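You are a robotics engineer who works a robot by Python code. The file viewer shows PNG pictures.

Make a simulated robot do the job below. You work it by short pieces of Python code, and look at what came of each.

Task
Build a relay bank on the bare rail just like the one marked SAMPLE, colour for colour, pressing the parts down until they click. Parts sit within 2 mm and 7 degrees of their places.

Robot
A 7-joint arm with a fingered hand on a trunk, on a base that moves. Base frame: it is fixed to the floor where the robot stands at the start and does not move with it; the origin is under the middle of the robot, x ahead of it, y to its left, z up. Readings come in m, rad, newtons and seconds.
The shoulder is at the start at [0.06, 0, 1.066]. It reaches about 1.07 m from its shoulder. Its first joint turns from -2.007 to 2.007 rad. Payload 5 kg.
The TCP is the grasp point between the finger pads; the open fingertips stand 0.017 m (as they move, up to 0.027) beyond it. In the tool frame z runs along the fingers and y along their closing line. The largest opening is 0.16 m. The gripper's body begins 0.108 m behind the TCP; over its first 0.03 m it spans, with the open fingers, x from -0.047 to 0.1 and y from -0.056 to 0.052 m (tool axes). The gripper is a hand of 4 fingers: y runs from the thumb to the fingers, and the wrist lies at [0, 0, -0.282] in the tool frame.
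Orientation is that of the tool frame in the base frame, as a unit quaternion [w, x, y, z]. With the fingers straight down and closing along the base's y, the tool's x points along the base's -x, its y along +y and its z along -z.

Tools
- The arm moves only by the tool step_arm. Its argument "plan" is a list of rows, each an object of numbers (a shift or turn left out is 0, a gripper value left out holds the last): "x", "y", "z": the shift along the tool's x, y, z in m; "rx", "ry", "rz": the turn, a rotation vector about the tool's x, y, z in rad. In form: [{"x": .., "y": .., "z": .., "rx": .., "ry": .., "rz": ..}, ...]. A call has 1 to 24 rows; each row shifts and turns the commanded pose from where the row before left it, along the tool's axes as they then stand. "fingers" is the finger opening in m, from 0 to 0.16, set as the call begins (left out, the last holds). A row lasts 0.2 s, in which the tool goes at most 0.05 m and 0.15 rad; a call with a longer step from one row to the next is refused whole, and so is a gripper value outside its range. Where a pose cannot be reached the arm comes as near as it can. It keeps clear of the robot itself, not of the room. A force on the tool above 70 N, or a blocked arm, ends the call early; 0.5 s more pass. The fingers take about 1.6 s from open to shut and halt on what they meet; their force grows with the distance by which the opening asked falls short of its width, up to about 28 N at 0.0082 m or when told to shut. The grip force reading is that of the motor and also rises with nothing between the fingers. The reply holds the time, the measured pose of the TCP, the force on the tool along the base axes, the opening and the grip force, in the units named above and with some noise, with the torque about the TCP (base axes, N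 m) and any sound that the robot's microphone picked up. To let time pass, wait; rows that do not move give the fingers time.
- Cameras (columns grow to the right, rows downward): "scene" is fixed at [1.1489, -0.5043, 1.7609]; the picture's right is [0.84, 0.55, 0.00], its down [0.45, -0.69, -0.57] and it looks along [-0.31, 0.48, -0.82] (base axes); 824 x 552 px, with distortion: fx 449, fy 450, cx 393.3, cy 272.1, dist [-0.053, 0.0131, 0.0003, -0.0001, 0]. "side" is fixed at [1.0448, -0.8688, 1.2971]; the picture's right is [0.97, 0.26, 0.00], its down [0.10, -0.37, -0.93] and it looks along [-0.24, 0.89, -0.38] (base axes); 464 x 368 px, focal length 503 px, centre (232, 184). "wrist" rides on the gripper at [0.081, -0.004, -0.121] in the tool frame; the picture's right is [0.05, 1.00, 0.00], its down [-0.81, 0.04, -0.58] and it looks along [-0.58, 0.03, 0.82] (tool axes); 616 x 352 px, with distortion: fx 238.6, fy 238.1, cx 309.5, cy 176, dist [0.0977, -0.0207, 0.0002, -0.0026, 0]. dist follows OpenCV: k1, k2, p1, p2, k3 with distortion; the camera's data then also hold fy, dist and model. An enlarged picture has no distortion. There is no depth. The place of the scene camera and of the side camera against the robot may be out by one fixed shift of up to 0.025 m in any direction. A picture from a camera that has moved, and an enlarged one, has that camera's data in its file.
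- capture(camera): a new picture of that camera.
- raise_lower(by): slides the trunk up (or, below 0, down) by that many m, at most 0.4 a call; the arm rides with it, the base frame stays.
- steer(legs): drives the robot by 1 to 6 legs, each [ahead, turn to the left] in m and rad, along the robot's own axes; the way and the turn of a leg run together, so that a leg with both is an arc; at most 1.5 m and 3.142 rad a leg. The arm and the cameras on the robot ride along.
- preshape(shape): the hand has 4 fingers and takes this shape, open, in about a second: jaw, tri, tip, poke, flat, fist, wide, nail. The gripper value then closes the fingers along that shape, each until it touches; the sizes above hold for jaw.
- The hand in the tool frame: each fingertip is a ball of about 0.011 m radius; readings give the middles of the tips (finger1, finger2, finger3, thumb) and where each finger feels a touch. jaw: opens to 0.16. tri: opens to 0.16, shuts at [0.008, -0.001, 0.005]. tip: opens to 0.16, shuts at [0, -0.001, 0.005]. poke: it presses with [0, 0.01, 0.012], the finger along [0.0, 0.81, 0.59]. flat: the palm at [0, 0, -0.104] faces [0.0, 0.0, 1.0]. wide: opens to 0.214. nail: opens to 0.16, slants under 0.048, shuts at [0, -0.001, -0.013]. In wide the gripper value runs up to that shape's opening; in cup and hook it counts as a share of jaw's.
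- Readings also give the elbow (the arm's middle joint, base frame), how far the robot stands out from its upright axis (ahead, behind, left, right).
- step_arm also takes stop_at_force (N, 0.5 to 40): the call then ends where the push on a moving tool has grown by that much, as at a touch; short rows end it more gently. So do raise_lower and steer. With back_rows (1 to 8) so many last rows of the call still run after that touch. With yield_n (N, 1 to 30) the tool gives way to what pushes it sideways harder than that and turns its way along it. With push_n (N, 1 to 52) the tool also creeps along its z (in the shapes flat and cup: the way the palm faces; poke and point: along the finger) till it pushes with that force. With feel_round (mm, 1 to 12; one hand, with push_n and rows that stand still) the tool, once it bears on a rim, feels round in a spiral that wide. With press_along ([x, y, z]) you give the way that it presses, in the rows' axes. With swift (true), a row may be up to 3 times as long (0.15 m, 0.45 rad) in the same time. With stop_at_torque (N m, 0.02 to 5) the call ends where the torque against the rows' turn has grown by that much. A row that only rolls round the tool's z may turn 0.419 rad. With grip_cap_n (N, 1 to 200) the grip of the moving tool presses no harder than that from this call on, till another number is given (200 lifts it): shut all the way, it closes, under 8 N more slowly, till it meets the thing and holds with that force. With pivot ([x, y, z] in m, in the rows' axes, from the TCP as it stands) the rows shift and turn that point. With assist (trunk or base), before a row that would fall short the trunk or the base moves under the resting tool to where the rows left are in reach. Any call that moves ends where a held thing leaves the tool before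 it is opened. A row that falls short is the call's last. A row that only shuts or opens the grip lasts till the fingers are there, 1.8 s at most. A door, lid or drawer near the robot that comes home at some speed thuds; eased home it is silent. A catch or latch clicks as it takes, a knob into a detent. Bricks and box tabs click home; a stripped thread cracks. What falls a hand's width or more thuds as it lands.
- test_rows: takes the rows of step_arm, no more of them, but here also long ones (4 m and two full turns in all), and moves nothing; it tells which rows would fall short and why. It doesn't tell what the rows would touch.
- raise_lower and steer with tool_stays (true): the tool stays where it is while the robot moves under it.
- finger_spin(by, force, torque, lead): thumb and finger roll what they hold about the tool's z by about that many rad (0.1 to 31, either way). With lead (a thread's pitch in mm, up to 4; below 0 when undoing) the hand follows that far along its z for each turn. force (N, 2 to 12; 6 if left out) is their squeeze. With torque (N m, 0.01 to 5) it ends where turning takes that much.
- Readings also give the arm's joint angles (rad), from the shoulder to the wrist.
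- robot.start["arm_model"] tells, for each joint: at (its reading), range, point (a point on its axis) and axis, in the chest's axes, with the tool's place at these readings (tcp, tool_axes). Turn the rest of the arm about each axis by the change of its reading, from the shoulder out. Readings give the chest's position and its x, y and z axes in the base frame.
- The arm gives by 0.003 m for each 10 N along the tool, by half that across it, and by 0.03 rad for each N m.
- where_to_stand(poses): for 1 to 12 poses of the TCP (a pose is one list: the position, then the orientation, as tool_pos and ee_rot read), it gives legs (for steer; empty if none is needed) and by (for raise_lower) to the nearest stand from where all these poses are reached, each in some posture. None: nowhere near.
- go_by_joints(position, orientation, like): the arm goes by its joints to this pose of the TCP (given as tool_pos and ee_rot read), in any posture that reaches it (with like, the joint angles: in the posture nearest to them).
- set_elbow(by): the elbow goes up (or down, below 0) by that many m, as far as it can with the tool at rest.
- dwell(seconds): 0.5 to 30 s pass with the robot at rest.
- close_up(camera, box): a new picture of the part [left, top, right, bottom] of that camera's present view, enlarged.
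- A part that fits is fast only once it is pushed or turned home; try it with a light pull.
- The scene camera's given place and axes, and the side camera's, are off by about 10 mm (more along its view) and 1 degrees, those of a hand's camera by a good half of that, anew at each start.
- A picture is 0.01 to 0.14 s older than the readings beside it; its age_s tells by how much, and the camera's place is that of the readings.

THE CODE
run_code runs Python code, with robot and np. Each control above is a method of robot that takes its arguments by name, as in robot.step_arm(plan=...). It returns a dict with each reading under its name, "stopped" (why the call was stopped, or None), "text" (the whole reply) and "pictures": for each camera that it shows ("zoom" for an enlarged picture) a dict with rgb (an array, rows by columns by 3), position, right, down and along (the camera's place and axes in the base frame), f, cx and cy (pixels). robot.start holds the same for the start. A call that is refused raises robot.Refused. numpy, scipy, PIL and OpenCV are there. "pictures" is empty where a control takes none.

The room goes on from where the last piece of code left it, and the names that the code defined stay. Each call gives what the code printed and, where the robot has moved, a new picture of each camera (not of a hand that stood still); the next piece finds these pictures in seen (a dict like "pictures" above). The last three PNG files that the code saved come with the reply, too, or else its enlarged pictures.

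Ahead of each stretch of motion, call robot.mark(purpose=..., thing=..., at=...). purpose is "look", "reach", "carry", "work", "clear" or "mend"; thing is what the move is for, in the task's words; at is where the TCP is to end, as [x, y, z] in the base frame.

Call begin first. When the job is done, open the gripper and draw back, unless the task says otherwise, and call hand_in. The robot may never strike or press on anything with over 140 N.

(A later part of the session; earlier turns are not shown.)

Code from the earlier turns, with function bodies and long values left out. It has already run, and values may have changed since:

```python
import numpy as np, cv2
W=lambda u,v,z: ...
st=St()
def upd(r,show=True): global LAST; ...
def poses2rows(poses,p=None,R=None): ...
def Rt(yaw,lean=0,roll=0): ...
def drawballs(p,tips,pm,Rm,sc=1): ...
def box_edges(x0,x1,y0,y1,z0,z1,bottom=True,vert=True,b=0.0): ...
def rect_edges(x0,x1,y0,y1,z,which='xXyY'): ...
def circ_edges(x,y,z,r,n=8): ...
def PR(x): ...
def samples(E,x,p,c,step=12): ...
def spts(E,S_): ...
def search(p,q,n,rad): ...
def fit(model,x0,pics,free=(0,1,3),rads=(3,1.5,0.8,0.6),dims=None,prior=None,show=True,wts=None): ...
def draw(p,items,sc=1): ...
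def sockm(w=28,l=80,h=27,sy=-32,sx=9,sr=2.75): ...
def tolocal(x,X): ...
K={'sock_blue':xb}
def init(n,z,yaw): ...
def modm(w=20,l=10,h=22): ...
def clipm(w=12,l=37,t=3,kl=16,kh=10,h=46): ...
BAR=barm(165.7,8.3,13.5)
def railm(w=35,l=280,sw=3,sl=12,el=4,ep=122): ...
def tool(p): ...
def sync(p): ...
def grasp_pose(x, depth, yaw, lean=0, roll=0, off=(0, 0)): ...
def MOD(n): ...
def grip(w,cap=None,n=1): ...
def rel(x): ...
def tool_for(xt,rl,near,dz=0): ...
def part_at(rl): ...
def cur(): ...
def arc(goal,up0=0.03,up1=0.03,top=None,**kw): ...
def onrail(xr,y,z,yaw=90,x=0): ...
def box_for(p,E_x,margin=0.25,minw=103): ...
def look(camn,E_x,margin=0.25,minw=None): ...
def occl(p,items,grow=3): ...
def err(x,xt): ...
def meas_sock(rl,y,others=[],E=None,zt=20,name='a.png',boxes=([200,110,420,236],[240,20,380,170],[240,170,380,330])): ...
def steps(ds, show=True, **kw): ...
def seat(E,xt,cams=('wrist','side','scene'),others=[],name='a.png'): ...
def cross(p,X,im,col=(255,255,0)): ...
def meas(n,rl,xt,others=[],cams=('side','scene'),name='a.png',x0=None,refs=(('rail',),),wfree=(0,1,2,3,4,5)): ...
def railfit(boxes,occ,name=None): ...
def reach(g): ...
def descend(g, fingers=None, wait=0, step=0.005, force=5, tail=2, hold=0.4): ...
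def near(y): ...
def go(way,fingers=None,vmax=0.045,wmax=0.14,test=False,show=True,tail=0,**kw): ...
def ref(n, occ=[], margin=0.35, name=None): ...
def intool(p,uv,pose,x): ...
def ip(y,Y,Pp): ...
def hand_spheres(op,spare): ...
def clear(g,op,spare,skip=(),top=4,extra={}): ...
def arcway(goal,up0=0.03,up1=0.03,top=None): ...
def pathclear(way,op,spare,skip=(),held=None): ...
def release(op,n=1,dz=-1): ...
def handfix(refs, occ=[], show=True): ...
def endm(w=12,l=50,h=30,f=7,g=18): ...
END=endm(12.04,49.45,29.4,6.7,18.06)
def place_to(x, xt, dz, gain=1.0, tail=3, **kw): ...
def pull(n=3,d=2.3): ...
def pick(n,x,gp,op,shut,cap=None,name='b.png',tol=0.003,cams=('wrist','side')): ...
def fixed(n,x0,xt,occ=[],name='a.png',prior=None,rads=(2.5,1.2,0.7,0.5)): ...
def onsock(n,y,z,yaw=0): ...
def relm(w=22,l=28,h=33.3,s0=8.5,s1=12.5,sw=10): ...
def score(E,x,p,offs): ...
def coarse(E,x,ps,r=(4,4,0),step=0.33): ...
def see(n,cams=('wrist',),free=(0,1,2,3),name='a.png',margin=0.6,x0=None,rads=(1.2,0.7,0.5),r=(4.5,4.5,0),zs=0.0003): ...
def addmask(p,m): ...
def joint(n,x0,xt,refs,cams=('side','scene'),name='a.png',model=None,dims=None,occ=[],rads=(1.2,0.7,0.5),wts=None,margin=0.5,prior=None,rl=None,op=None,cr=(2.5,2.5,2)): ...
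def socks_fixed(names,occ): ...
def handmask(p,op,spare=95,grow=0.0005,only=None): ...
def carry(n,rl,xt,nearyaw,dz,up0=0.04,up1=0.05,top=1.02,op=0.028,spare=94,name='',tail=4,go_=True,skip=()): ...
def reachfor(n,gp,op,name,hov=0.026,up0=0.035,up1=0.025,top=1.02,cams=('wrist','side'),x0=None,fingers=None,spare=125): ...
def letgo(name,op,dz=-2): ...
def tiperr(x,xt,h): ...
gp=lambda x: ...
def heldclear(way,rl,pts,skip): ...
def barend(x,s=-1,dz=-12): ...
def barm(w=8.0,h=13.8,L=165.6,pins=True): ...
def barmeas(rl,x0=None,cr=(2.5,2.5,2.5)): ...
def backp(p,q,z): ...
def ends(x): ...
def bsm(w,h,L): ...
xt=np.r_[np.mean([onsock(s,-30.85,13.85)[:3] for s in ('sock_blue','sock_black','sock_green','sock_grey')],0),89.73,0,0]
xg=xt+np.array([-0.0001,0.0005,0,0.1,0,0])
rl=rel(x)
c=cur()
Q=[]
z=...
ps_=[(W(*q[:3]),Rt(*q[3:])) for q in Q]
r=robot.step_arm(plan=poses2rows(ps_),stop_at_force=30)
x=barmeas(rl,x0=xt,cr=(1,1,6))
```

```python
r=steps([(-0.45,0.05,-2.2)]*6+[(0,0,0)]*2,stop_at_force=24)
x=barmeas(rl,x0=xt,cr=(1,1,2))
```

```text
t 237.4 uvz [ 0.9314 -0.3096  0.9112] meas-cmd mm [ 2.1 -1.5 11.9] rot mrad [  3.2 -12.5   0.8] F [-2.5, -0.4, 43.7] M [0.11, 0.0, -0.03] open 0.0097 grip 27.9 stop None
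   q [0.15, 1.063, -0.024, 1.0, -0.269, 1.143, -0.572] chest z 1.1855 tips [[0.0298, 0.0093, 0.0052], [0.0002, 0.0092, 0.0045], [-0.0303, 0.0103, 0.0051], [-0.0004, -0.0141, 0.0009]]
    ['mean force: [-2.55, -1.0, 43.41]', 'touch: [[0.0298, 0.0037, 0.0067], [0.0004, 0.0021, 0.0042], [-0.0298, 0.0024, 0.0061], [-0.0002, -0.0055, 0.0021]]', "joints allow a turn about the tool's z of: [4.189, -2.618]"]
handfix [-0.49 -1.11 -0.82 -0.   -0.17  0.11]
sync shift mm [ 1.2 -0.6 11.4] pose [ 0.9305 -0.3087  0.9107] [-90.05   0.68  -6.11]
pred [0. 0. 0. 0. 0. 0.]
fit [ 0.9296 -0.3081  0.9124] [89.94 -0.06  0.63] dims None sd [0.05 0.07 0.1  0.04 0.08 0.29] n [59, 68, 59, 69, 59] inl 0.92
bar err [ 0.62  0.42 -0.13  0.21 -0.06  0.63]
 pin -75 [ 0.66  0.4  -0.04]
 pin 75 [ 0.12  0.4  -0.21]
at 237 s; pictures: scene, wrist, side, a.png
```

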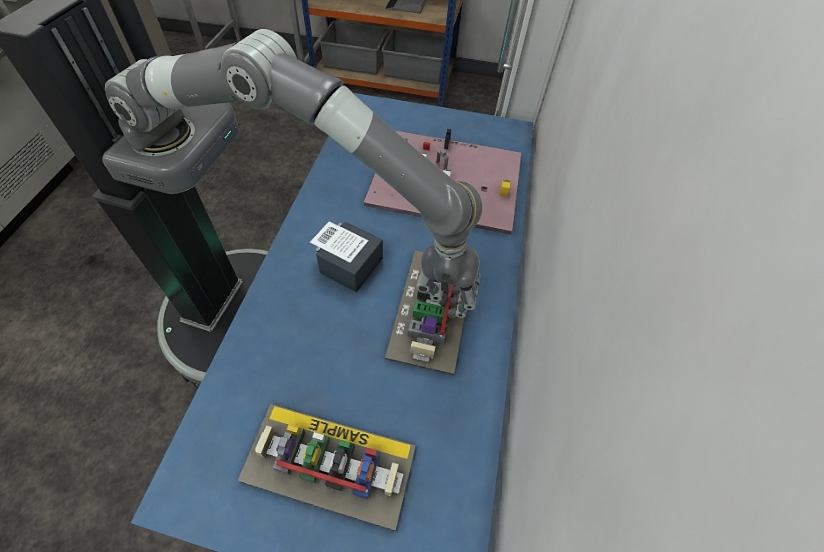

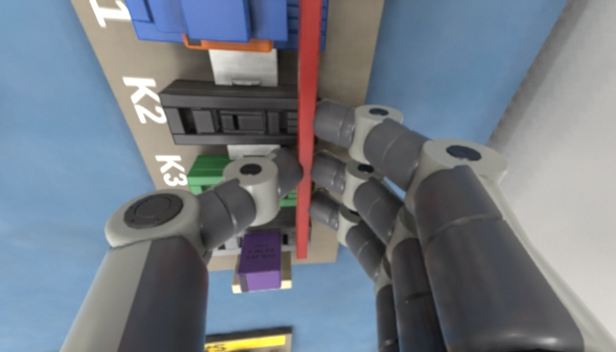

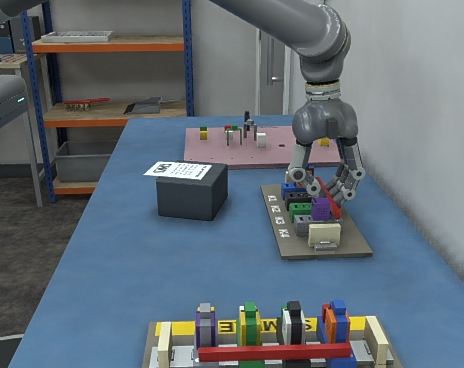

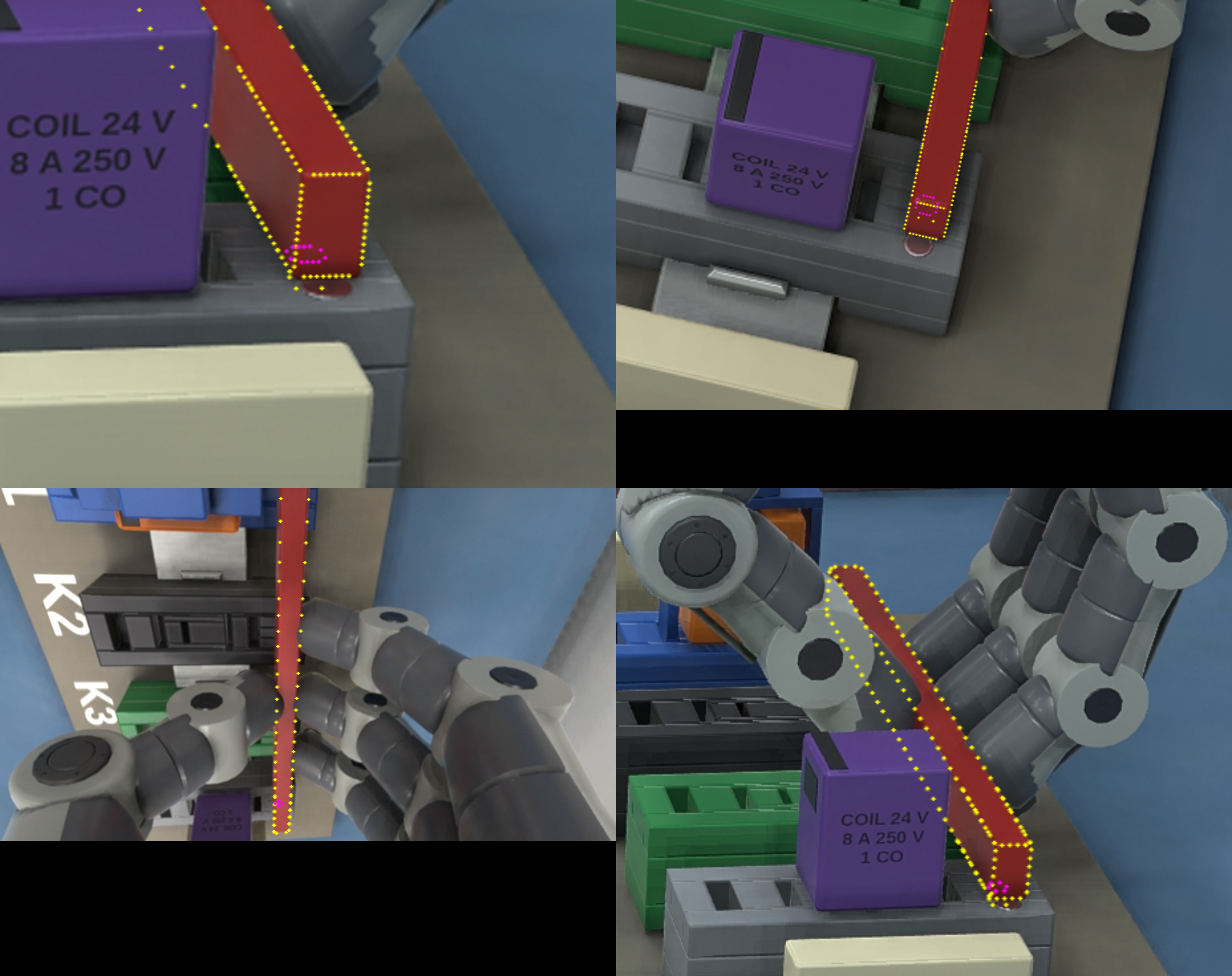

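```python
c=cur();robot.mark(purpose='clear',thing='red bar',at=list(W(c[0],c[1],c[2]+0.05)))
r=steps([(0.7,-0.1,6),(0.7,-0.1,6),(0.7,-0.1,6),(0.4,0,4.5),(0,0,0)])
r=steps([(0,0,0),(0,0,1)],fingers=0.034)
x=barmeas(rl,x0=xt,cr=(1,1,2));K['bar']=x.copy()
n='clip_grey';x0=K[n].copy();x0[3]-=180;K[n]=x0
xt2=onsock('sock_grey',-2.15,38.2,yaw=-180)
for lean in (-3,-7,-10):
    g=np.array(grasp_pose(x0,0.007,x0[3],lean,-3));g2=np.array(grasp_pose(xt2,0.007,-90.27,lean,-3))
    print(lean,reach(g),reach(g2),clear(g,0.054,125,skip=(n,),top=3),clear(g,0.038,94,skip=(n,),top=3),clear(g2,0.038,94,top=3))
```

```text
t 238.6 uvz [ 0.9316 -0.3089  0.9121] meas-cmd mm [ -1.4   0.1 -21.1] rot mrad [-2.9 16.3 -1.5] F [0.1, -1.3, 5.4] M [0.01, 0.01, 0.0] open 0.0087 grip 28.0 stop None
   q [0.148, 1.061, -0.028, 0.99, -0.279, 1.175, -0.581] chest z 1.1846 tips [[0.03, 0.0109, 0.0059], [-0.0002, 0.0115, 0.0064], [-0.0303, 0.0096, 0.0064], [-0.0005, -0.0133, 0.0016]]
    ['touch: [[0.0301, 0.0035, 0.0048], [-0.0004, 0.0032, 0.0048], [-0.03, 0.0034, 0.0053], [-0.0004, -0.0047, 0.0029]]', "joints allow a turn about the tool's z of: [4.189, -2.618]"]
t 240.6 uvz [ 0.9317 -0.3096  0.9083] meas-cmd mm [ -1.3  -0.6 -25.9] rot mrad [-3.  16.2  0.1] F [0.7, -0.4, 0.7] M [-0.03, 0.03, 0.03] open 0.0338 grip 0.2 stop None
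   q [0.148, 1.065, -0.028, 0.991, -0.278, 1.169, -0.579] chest z 1.1849 tips [[0.0301, 0.0267, 0.0061], [0.0006, 0.028, 0.0062], [-0.0297, 0.0275, 0.0063], [-0.0001, -0.0289, 0.0042]]
    ['touch: [-, -, -, [0.0031, -0.0311, 0.0089]]', "joints allow a turn about the tool's z of: [4.189, -2.618]"]
handfix [-0.64 -0.9   0.18  0.02 -0.1   0.02]
sync shift mm [ -2.4   0.8 -24.3] pose [ 0.9306 -0.3082  0.9099] [-89.96   0.51  -5.03]
pred [0. 0. 0. 0. 0. 0.]
fit [ 0.9296 -0.308   0.9123] [89.85 -0.02 -0.13] dims None sd [0.04 0.07 0.1  0.03 0.08 0.29] n [59, 82, 65, 70, 59] inl 0.95
bar err [ 0.65  0.52 -0.28  0.12 -0.02 -0.13]
 pin -75 [ 0.85  0.51 -0.25]
 pin 75 [ 0.53  0.51 -0.31]
-3 0.6767 0.7331 [(11.3, 'rel_white', 'f2'), (14.9, 'mod_white', 't'), (21.0, 'foam', 'tn')] [(11.0, 'rel_white', 'f3'), (17.8, 'mod_white', 't'), (21.1, 'foam', 'tn')] [(4.2, 'rel_purple', 't'), (4.9, 'bar', 'f2n'), (14.9, 'sock_grey', 'tn')]
-7 0.6583 0.7404 [(10.9, 'rel_white', 'f2'), (15.0, 'mod_white', 't'), (20.7, 'foam', 'tn')] [(10.2, 'rel_white', 'f3'), (17.9, 'mod_white', 't'), (20.9, 'foam', 'tn')] [(4.2, 'rel_purple', 't'), (4.7, 'bar', 'f2n'), (14.6, 'sock_grey', 'tn')]
-10 0.6447 0.7461 [(10.6, 'rel_white', 'f2'), (15.0, 'mod_white', 't'), (20.6, 'foam', 'tn')] [(9.7, 'rel_white', 'f3'), (17.8, 'mod_white', 't'), (20.7, 'foam', 'tn')] [(4.2, 'rel_purple', 't'), (4.6, 'bar', 'f2n'), (14.5, 'sock_grey', 'tn')]
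at 241 s; pictures: scene, wrist, side, a.png
```

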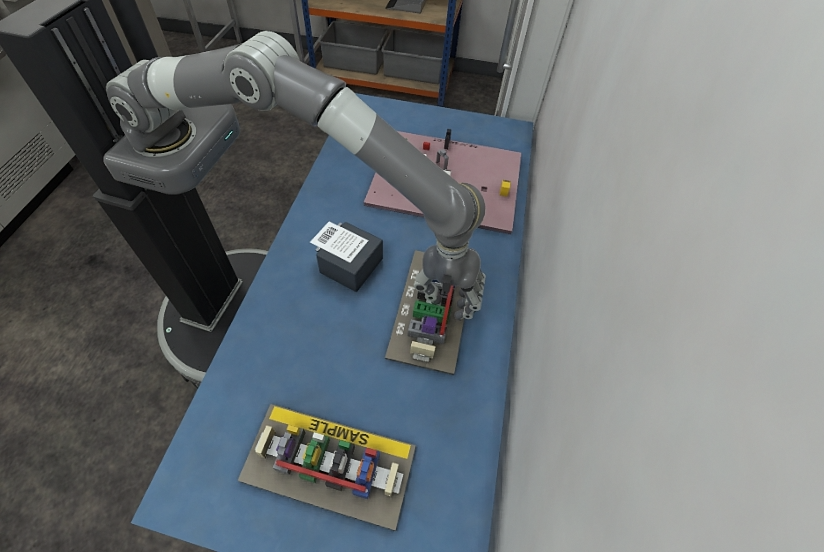

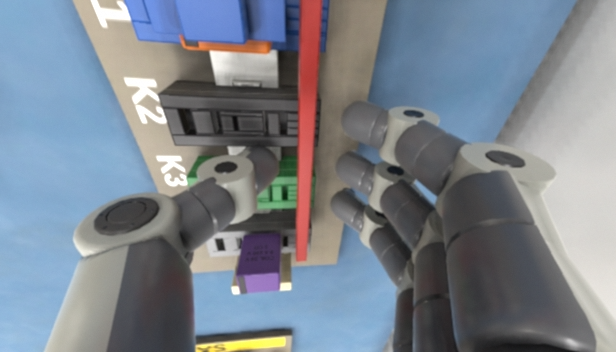

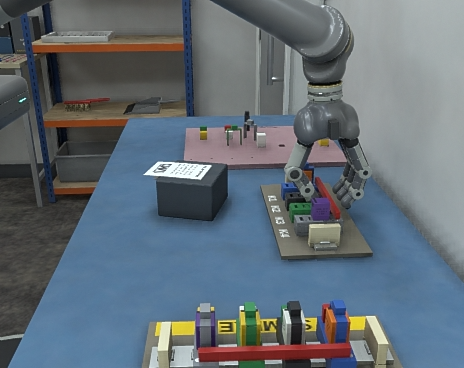

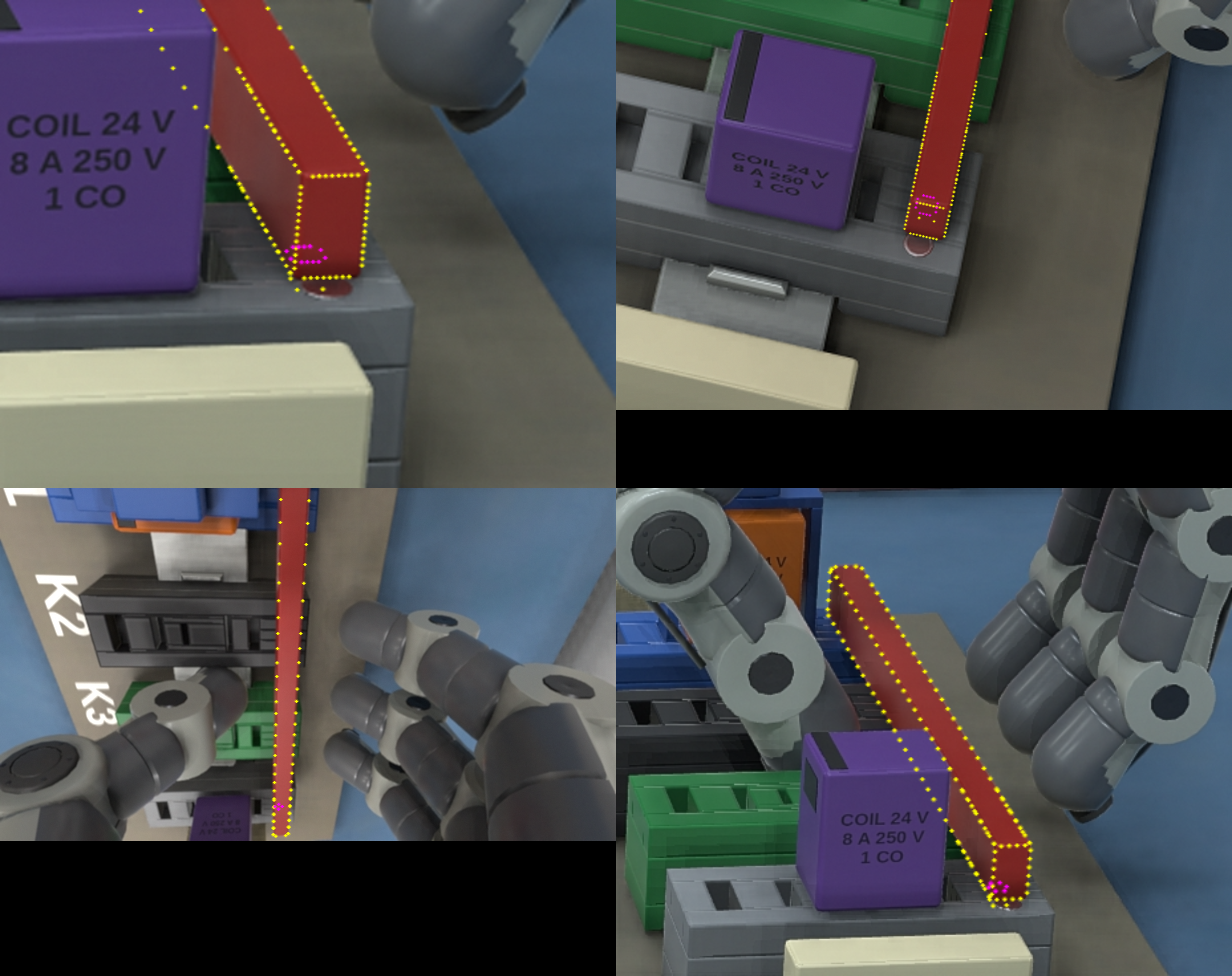

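```python
gp=lambda x:np.array(grasp_pose(x,0.0065,x[3],-7,-4.5))
c=cur();w1=c.copy();w1[2]+=0.055
w2=np.array([0.89,-0.17,1.01,-102,-2,-5])
print(pathclear([w1,w2],0.034,None))
r=go([w1,w2])
robot.mark(purpose='reach',thing='grey clip',at=list(W(*gp(K[n])[:3])))
print(clear(cur(),0.16,125))
r=robot.preshape(shape='tip');upd(r)
x=reachfor(n,gp,0.054,'grey clip',hov=0.024,up0=0,up1=0.035,top=1.01,fingers=0.054)
```

```text
[(2.9, 'sock_black', 't'), (3.2, 'sock_green', 't'), (11.2, 'rail', 'tn'), (12.8, 'bar', 't'), (33.8, 'clip_blue', 'tn')]
t 242.2 uvz [ 0.8914 -0.1701  1.0082] meas-cmd mm [ 1.4 -0.1 -1.8] rot mrad [ -1.4  -1.2 -10.2] F [-0.5, 0.2, -0.3] M [-0.02, 0.02, 0.0] open 0.035 grip 0.0 stop None
   q [-0.063, 0.768, -0.07, 1.288, -0.239, 1.171, -0.208] chest z 1.1849 tips [[0.0301, 0.0282, 0.0062], [0.0006, 0.028, 0.0062], [-0.0297, 0.0275, 0.0063], [0.0005, -0.0294, 0.0042]]
    ["joints allow a turn about the tool's z of: [4.538, -3.142]"]
[(54.6, 'wall', 'f1n'), (73.0, 'box', 'tn'), (93.7, 'clip_blue', 'f2'), (98.0, 'rel_orange', 'f2')]
t 243.1 uvz [ 0.8904 -0.1714  1.0092] meas-cmd mm [ 0.4 -1.4 -0.8] rot mrad [-3.   0.1 -8.9] F [0.5, 0.2, 0.2] M [0.0, 0.03, -0.03] open 0.1593 grip 0.1 stop None
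   q [-0.059, 0.768, -0.07, 1.286, -0.239, 1.173, -0.211] chest z 1.1849 tips [[0.0304, 0.1156, -0.0065], [0.0004, 0.0894, 0.0065], [-0.0287, 0.116, -0.0075], [-0.0002, -0.0893, 0.0065]]
[(12.7, 'clip_grey', 't'), (25.2, 'rel_white', 'f2n'), (28.9, 'mod_white', 'tn'), (51.7, 'clip_green', 'tn'), (55.6, 'wall', 'f1n')] [0.6478, 0.6591, 0.6563]
every row is in reach
fingertips at the last pose, as now bent (base frame): [[0.856, 0.405, 0.96], [0.822, 0.389, 0.94], [0.833, 0.35, 0.953], [0.659, 0.461, 0.928]]
t 245.9 uvz [0.8374 0.1604 0.9414] meas-cmd mm [3.6 0.7 0.6] rot mrad [ 0.5  6.4 -3.1] F [0.2, -0.1, 0.8] M [0.0, 0.01, 0.02] open 0.0547 grip 0.0 stop None
   q [-0.627, 0.848, -0.169, 1.339, -0.112, 0.963, 0.834] chest z 1.1849 tips [[0.0301, 0.1248, -0.0149], [-0.0002, 0.0371, 0.0057], [-0.0302, 0.1221, -0.0124], [0.0003, -0.0401, 0.0031]]
    ['mean force: [0.37, 0.32, -0.39]', "joints allow a turn about the tool's z of: [2.967, -4.363]"]
sync shift mm [2.6 1.2 1.2] pose [0.8364 0.1609 0.942 ] [-131.96   -7.06   -4.16]
fit [0.8331 0.1608 0.9165] [-132.23    0.      0.  ] dims None sd [0.07 0.09 0.24 0.19] n [101] inl 0.81
clip_grey moved [-0.44  0.12 -1.69 -0.48  0.    0.  ]
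to grasp [-0.0031 -0.001  -0.0269 -0.275   0.0574 -0.3405]
at 246 s; pictures: scene, wrist, side, a.png
```

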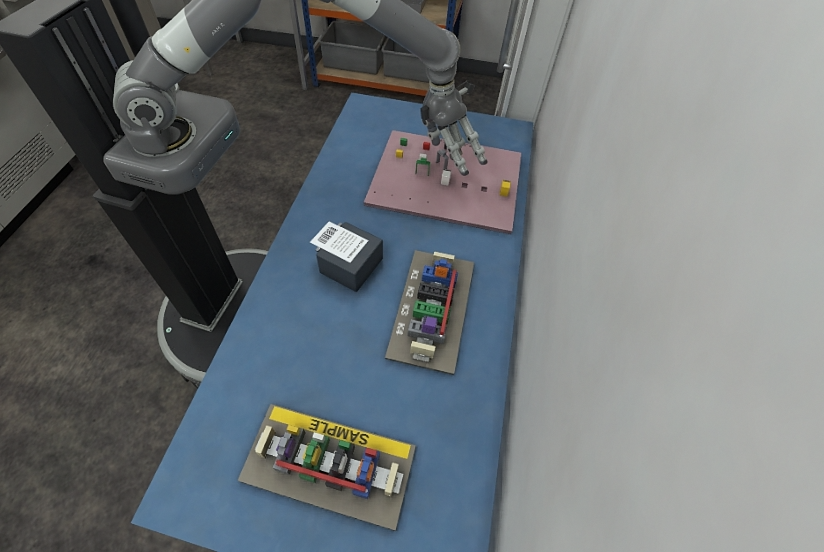

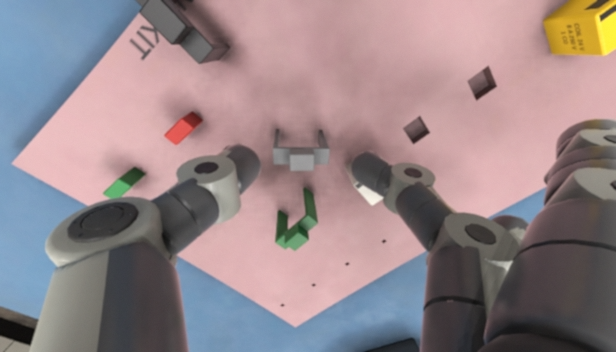

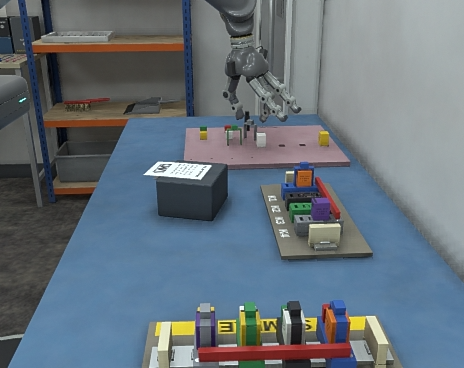

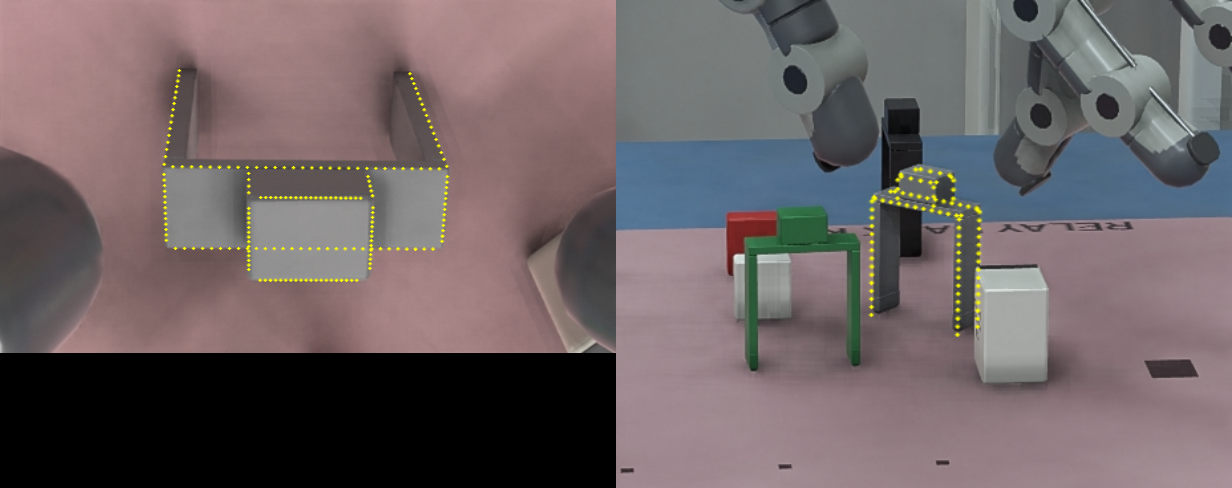

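```python
x[2]=0.917
x,rl=pick(n,x,gp,0.054,0.025)
```

```text
t 247.8 uvz [0.8342 0.1589 0.9139] meas-cmd mm [ 0.9 -0.9 -1.6] rot mrad [-7.2  1.2 -4.4] F [0.9, 0.4, -0.4] M [0.0, 0.0, 0.01] open 0.0547 grip 0.1 stop None
   q [-0.634, 0.883, -0.171, 1.354, -0.096, 0.906, 0.864] chest z 1.1849 tips [[0.0301, 0.1248, -0.0149], [-0.0002, 0.0371, 0.0057], [-0.0302, 0.1221, -0.0124], [0.0003, -0.0401, 0.0031]]
    ['mean force: [-0.18, 0.46, -0.22]', "joints allow a turn about the tool's z of: [2.967, -4.363]"]
sync shift mm [ 1.2  0.2 -1.8] pose [0.8345 0.16   0.9137] [-132.38   -6.75   -4.51]
fit [0.8339 0.1611 0.9165] [-132.04    0.      0.  ] dims None sd [0.08 0.11 0.22 0.23] n [96] inl 0.78
clip_grey moved [ 0.78  0.3  -1.77  0.19  0.    0.  ]
to go [-0.0004  0.0002  0.0013  0.3376 -0.2504  0.0095]
t 249.6 uvz [0.8342 0.1589 0.9151] meas-cmd mm [ 0.1 -1.2  0.1] rot mrad [-5.  -1.5 -0.2] F [1.0, -0.9, 0.9] M [0.02, 0.01, 0.0] open 0.0346 grip 27.8 stop None
   q [-0.635, 0.88, -0.171, 1.358, -0.096, 0.908, 0.864] chest z 1.1849 tips [[0.0294, 0.1101, -0.0046], [0.0006, 0.0249, 0.0055], [-0.029, 0.1096, -0.0046], [-0.0001, -0.0294, 0.003]]
    ['mean force: [-0.29, -0.14, -0.16]', 'touch: [-, [0.0003, 0.0179, 0.0048], -, [0.0006, -0.02, 0.0037]]', "joints allow a turn about the tool's z of: [2.967, -4.363]"]
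sync shift mm [0.1 1.  0.5] pose [0.8342 0.1611 0.9155] [-132.28   -6.68   -4.5 ]
fit [0.8337 0.1625 0.9173] [-132.33   -0.48   -1.87] dims None sd [0.11 0.13 0.31 0.2  0.26 0.23] n [100] inl 0.78
clip_grey moved [-0.17  1.41  0.79 -0.28 -0.48 -1.87]
(array([ 0.001 , -0.0012, -0.0017]), array([[-0.9949,  0.0024,  0.1006],
       [ 0.0073,  0.9988,  0.0484],
       [-0.1003,  0.0489, -0.9938]]))
at 250 s; pictures: scene, wrist, side, b.png
```

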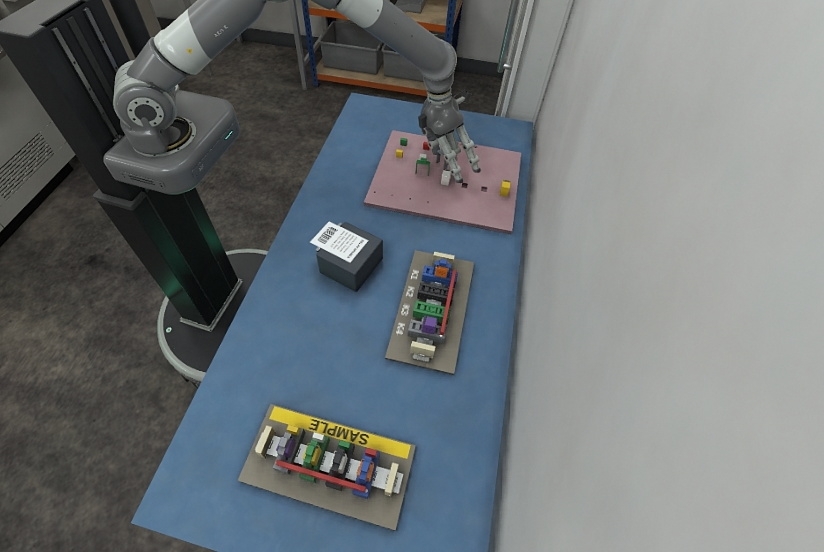

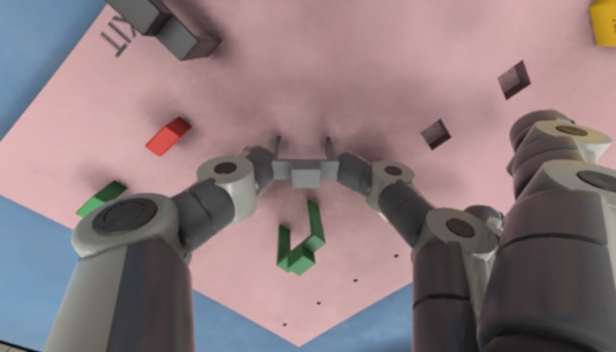

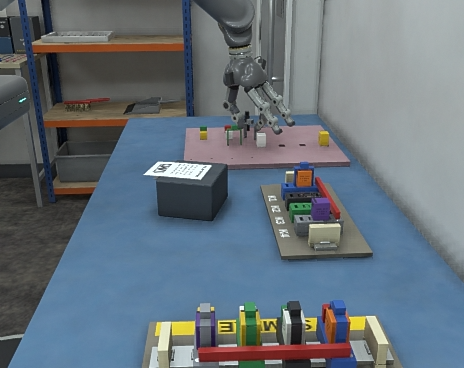

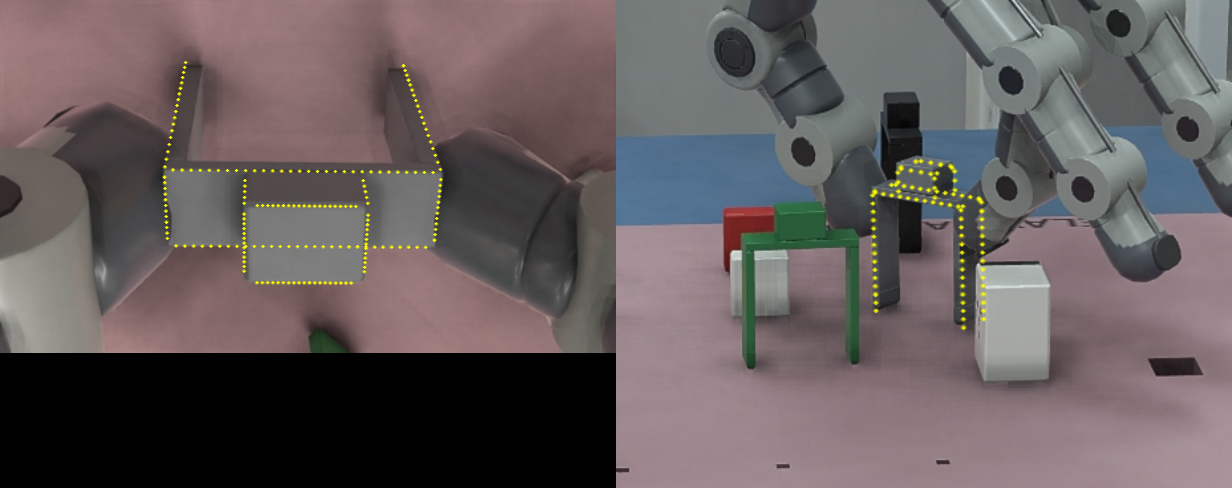

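```python
cp=np.array([(a,b,c) for a in (-6,6) for b in (-19,19) for c in (0,-22,-45)])
rp=np.array([(a,b,c) for a in (-11,11) for b in (-14,14) for c in (0,-17,-34)]+[(0,8,-41),(0,-8,-41)])
def carry(n,rl,xt,nearyaw,dz,up0=0.04,up1=0.05,top=1.02,op=0.028,spare=94,name='',tail=4,pts=None,off=(0,0)):
    g=tool_for(xt+np.array([off[0],off[1],0,0,0,0]),rl,nearyaw,dz);way=arcway(g,up0,up1,top=top)
    pc=pathclear(way,op,spare,skip=(n,));hc=heldclear(way,rl,pts,(n,'foam','table'));print('goal',np.round(g,4),pc,hc,[reach(q) for q in way])
    t=go(way,test=True);print(t[:60])
    assert 'every row is in reach' in t and pc[0][0]>2 and hc[0][0]>3
    robot.mark(purpose='carry',thing=name,at=list(W(*tool_for(xt,rl,nearyaw,0)[:3])))
    return go(way,tail=tail)
xt=onsock('sock_grey',-2.15,38.2,yaw=-180)
r=carry(n,rl,xt,-90,0.047,up0=0.055,up1=0.025,top=1.04,op=0.038,name='grey clip',pts=cp)
x=joint(n,None,xt,['sock_grey','sock_green','rel_purple'],rl=rl,op=0.038);print(tiperr(x,xt,44))
```

```text
goal [  0.9013  -0.3843   0.9822 -90.4067  -5.772   -2.7886] [(12.9, 'rel_white', 'f3'), (21.2, 'mod_white', 't'), (25.2, 'foam', 'tn'), (33.3, 'rel_purple', 'tn'), (49.0, 'clip_black', 'tn')] [(8.1, 'rel_purple'), (27.4, 'bar'), (30.6, 'mod_white'), (32.7, 'rel_white'), (40.2, 'sock_grey')] [0.661, 0.6509, 0.7459, 0.7429]
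every row is in reach
fingertips at the last pose, as now be
t 253.8 uvz [ 0.8994 -0.3879  0.9824] meas-cmd mm [-1.9 -3.6  0.2] rot mrad [-0.5 -3.5 -5.3] F [0.2, 0.3, -0.4] M [0.07, -0.01, -0.01] open 0.0345 grip 28.1 stop None
   q [0.305, 1.028, -0.019, 0.871, -0.286, 1.463, -0.846] chest z 1.1849 tips [[0.0293, 0.0938, 0.0042], [0.0006, 0.0249, 0.0055], [-0.03, 0.0944, 0.0044], [-0.0001, -0.0294, 0.003]]
    ['mean force: [0.2, 0.07, -0.2]', 'touch: [-, [0.0002, 0.0179, 0.0042], -, [0.0005, -0.0204, 0.004]]', "joints allow a turn about the tool's z of: [4.363, -2.269]"]
sync shift mm [-1.7 -3.5 -0.5] pose [ 0.8996 -0.3878  0.9817] [-90.57  -5.75  -3.14]
handfix [ 0.1  -1.3  -1.1   0.1   0.6  -0.28]
fit [ 0.8988 -0.3844  0.9855] [-90.55  -1.05   0.04] dims None sd [0.04 0.05 0.06 0.21 0.29 0.12] n [101, 57, 27] inl 0.89
predicted err [-1.57 -1.43 47.82 -0.3  -0.62 -0.07] 
joint err [-1.26 -0.84 48.56 -0.29 -1.05  0.04]
[-1.29 -1.65 48.57]
at 254 s; pictures: scene, wrist, side, a.png
```

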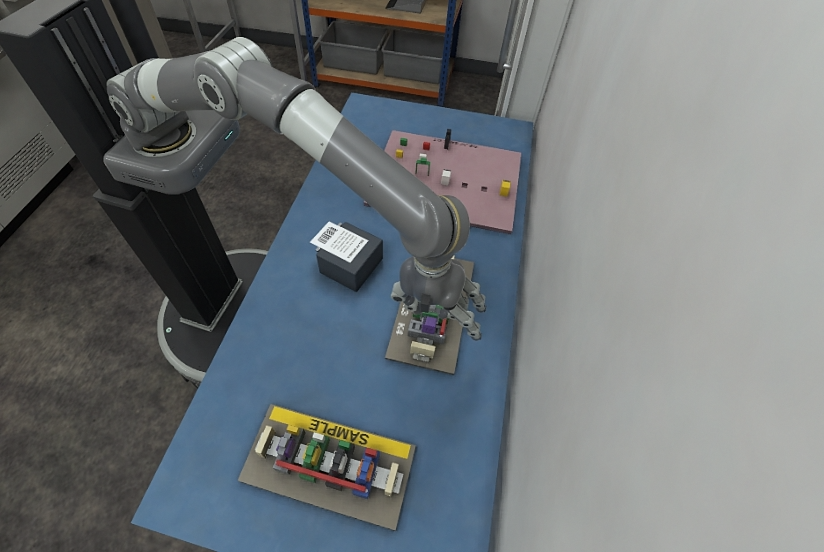

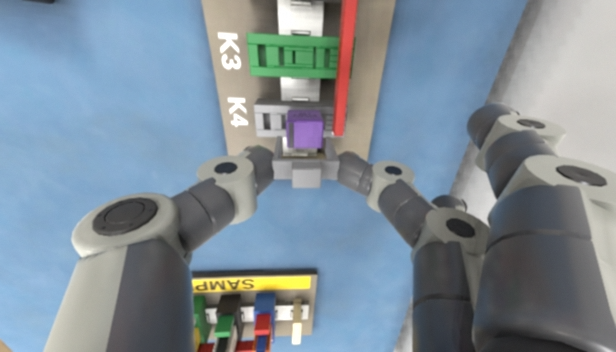

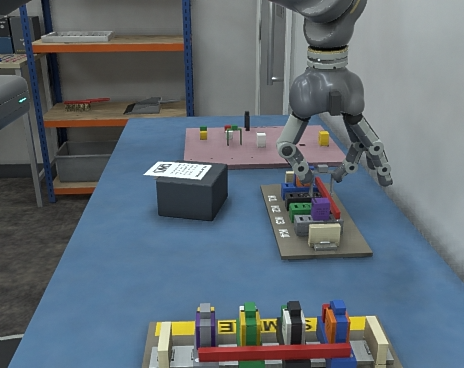

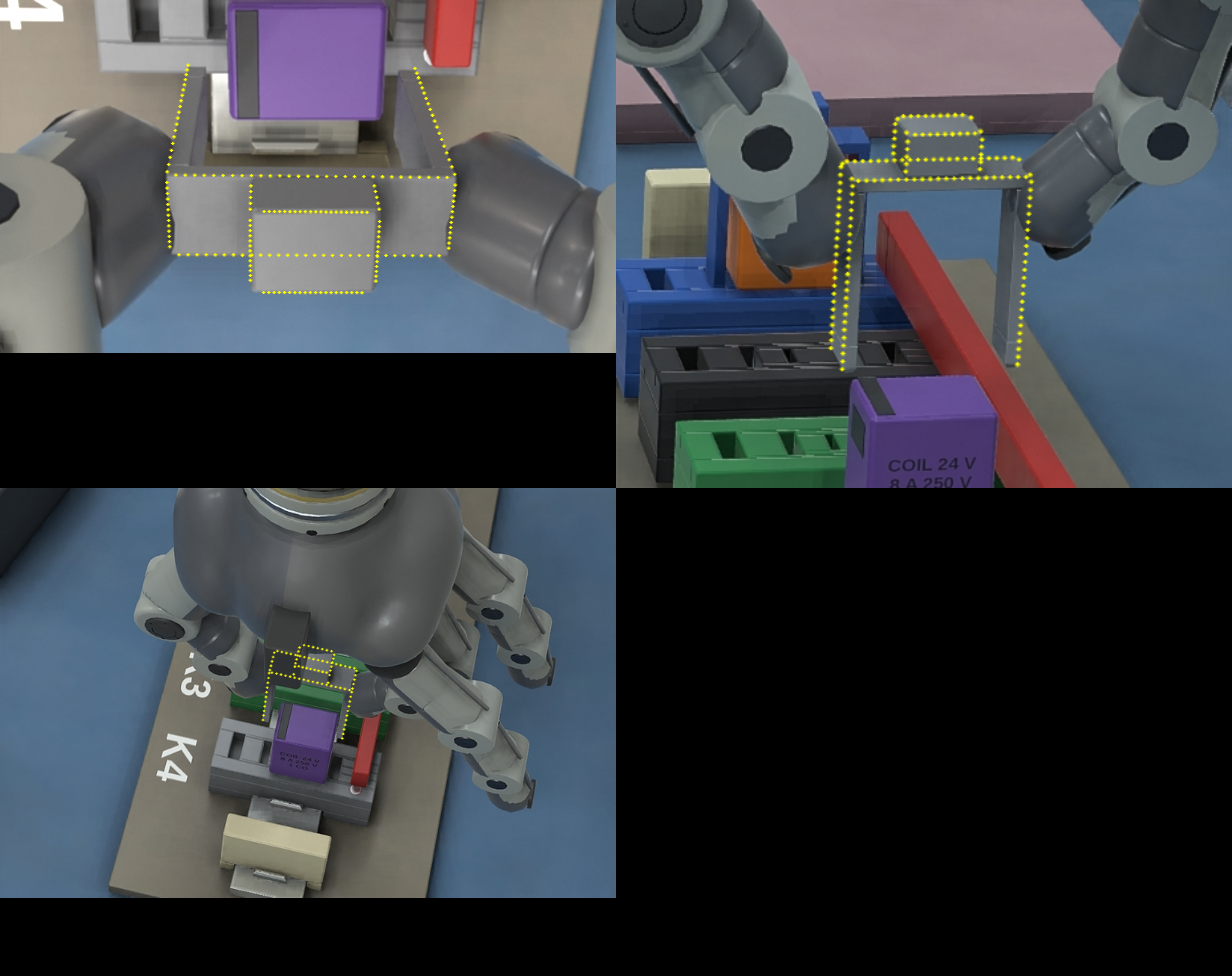

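```python
def lower(x,xt,dz,gain=0.7,off=(0,0),first=0.005,tail=3,force=4):
    xg=np.array(xt,float).copy();xg[4:]=(1-gain)*np.array(x[4:]);xg[0]+=off[0]/1000;xg[1]+=off[1]/1000;rl=rel(x)
    g=tool_for(xg,rl,st.yaw,dz);a=cur();h=a[2]-g[2]
    Q=[]
    q=a+(g-a)*0.7;q[2]=a[2]-first*0.4;Q.append(q);q=g.copy();q[2]=a[2]-first;Q.append(q)
    m=int(np.ceil((h-first)/0.0048))
    for i in range(1,m+1): q=g.copy();q[2]=a[2]-first-(h-first)*i/m;Q.append(q)
    Q+=[g]*tail;ps_=[(W(*q[:3]),Rt(*q[3:])) for q in Q]
    r=robot.step_arm(plan=poses2rows(ps_),stop_at_force=force);st.p,st.R=ps_[-1];st.yaw=g[3];upd(r);return rl
rl=lower(x,xt,0.0092,off=(-0.2,0.6))
x=joint(n,None,xt,['sock_grey','sock_green','rel_purple'],rl=rl,op=0.038,occ=[(END,K['end2'])]);print(tiperr(x,xt,44))
```

```text
t 256.6 uvz [ 0.9023 -0.3835  0.943 ] meas-cmd mm [ 1.5  0.8 -0.6] rot mrad [15.   1.1  5.8] F [0.5, 0.4, 0.0] M [0.02, 0.01, 0.01] open 0.0345 grip 28.2 stop None
   q [0.312, 1.08, -0.003, 0.876, -0.257, 1.4, -0.84] chest z 1.1849 tips [[0.0293, 0.0938, 0.0042], [0.0006, 0.0249, 0.0055], [-0.03, 0.0944, 0.0044], [-0.0001, -0.0294, 0.003]]
    ['mean force: [-0.04, 0.18, -0.27]', 'touch: [-, [0.0003, 0.0176, 0.0055], -, [-0.0005, -0.0197, 0.0041]]', "joints allow a turn about the tool's z of: [4.363, -2.443]"]
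sync shift mm [ 0.2  1.8 -0.9] pose [ 0.901  -0.3825  0.9427] [-90.13  -6.81  -3.15]
handfix [-1.02 -0.12 -2.25 -0.06  0.61  0.09]
fit [ 0.9009 -0.3814  0.9462] [-89.78   0.91  -0.25] dims None sd [0.05 0.05 0.06 0.27 0.42 0.14] n [101, 56, 22] inl 0.83
predicted err [ 0.96  2.86 10.68  0.32 -0.01 -0.35] 
joint err [ 0.85  2.11  9.22  0.49  0.91 -0.25]
[1.04 2.81 9.22]
at 257 s; pictures: scene, wrist, side, a.png
```

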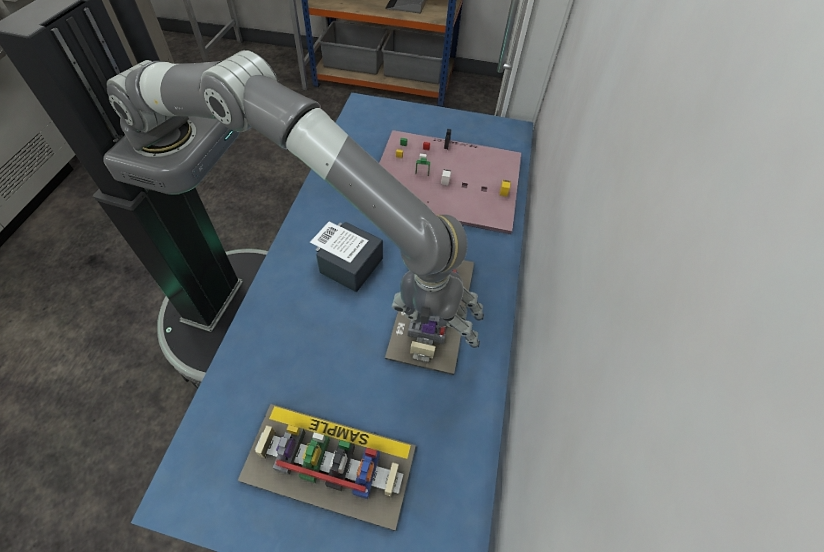

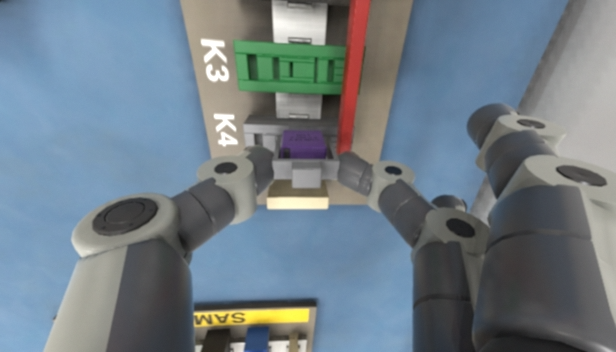

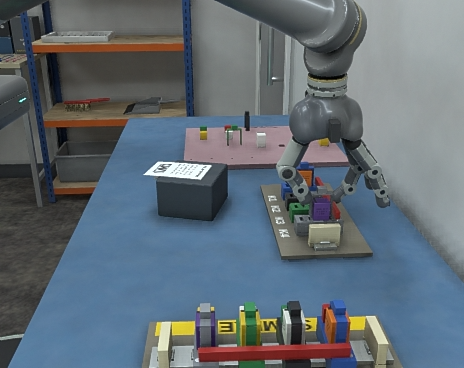

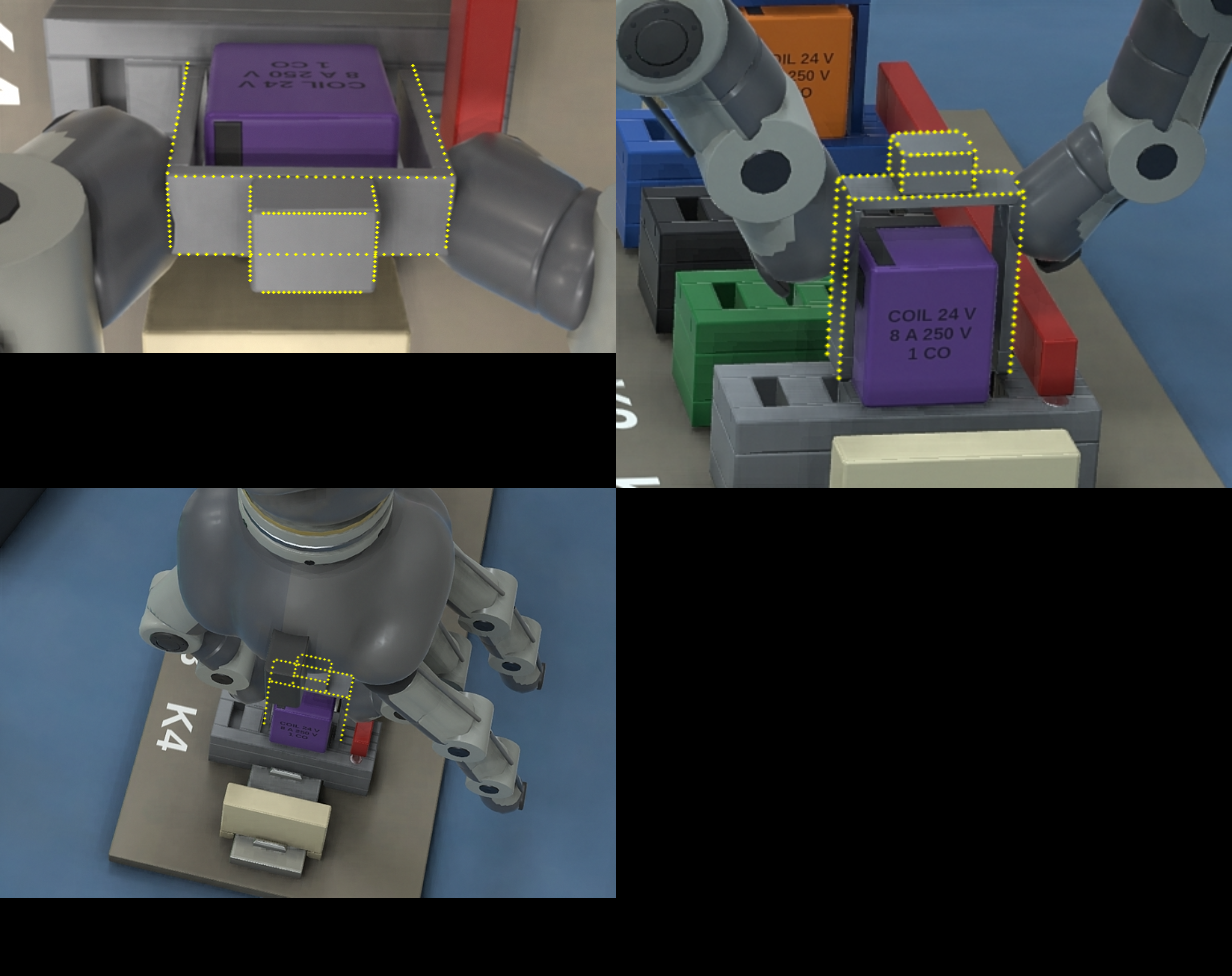

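```python
rl=rel(x)
r=steps([(-0.85,-2.0,-1.2)]+[(0,0,0)]*3)
x=joint(n,None,xt,['sock_grey','sock_green','rel_purple'],rl=rl,op=0.038,occ=[(END,K['end2']),(BAR,K['bar'])]);print(tiperr(x,xt,44))
```

```text
t 257.5 uvz [ 0.8995 -0.3863  0.9416] meas-cmd mm [-1.6 -2.3 -2.3] rot mrad [7.9 5.4 0.3] F [-0.1, 0.3, -0.7] M [-0.02, 0.03, 0.0] open 0.0345 grip 28.0 stop None
   q [0.314, 1.079, -0.003, 0.88, -0.257, 1.396, -0.841] chest z 1.1849 tips [[0.0293, 0.0938, 0.0042], [0.0006, 0.0249, 0.0055], [-0.03, 0.0944, 0.0044], [-0.0001, -0.0294, 0.003]]
    ['mean force: [-0.14, -0.17, -0.2]', 'touch: [-, [-0.0003, 0.0178, 0.0056], -, [-0.0004, -0.0195, 0.004]]', "joints allow a turn about the tool's z of: [4.363, -2.443]"]
sync shift mm [-0.9 -0.4 -3.5] pose [ 0.9002 -0.3844  0.9404] [-90.09  -6.77  -3.02]
handfix [-0.58 -0.44 -3.1   0.04  1.01  0.06]
fit [ 0.8997 -0.3824  0.9456] [-89.98  -0.01  -0.24] dims None sd [0.05 0.07 0.11 0.22 0.32 0.13] n [101, 32, 20] inl 0.87
predicted err [-0.45  0.74  7.94  0.44  0.48 -0.08] 
joint err [-0.33  1.11  8.6   0.29 -0.01 -0.24]
[-0.15  1.1   8.6 ]
at 258 s; pictures: scene, wrist, side, a.png
```

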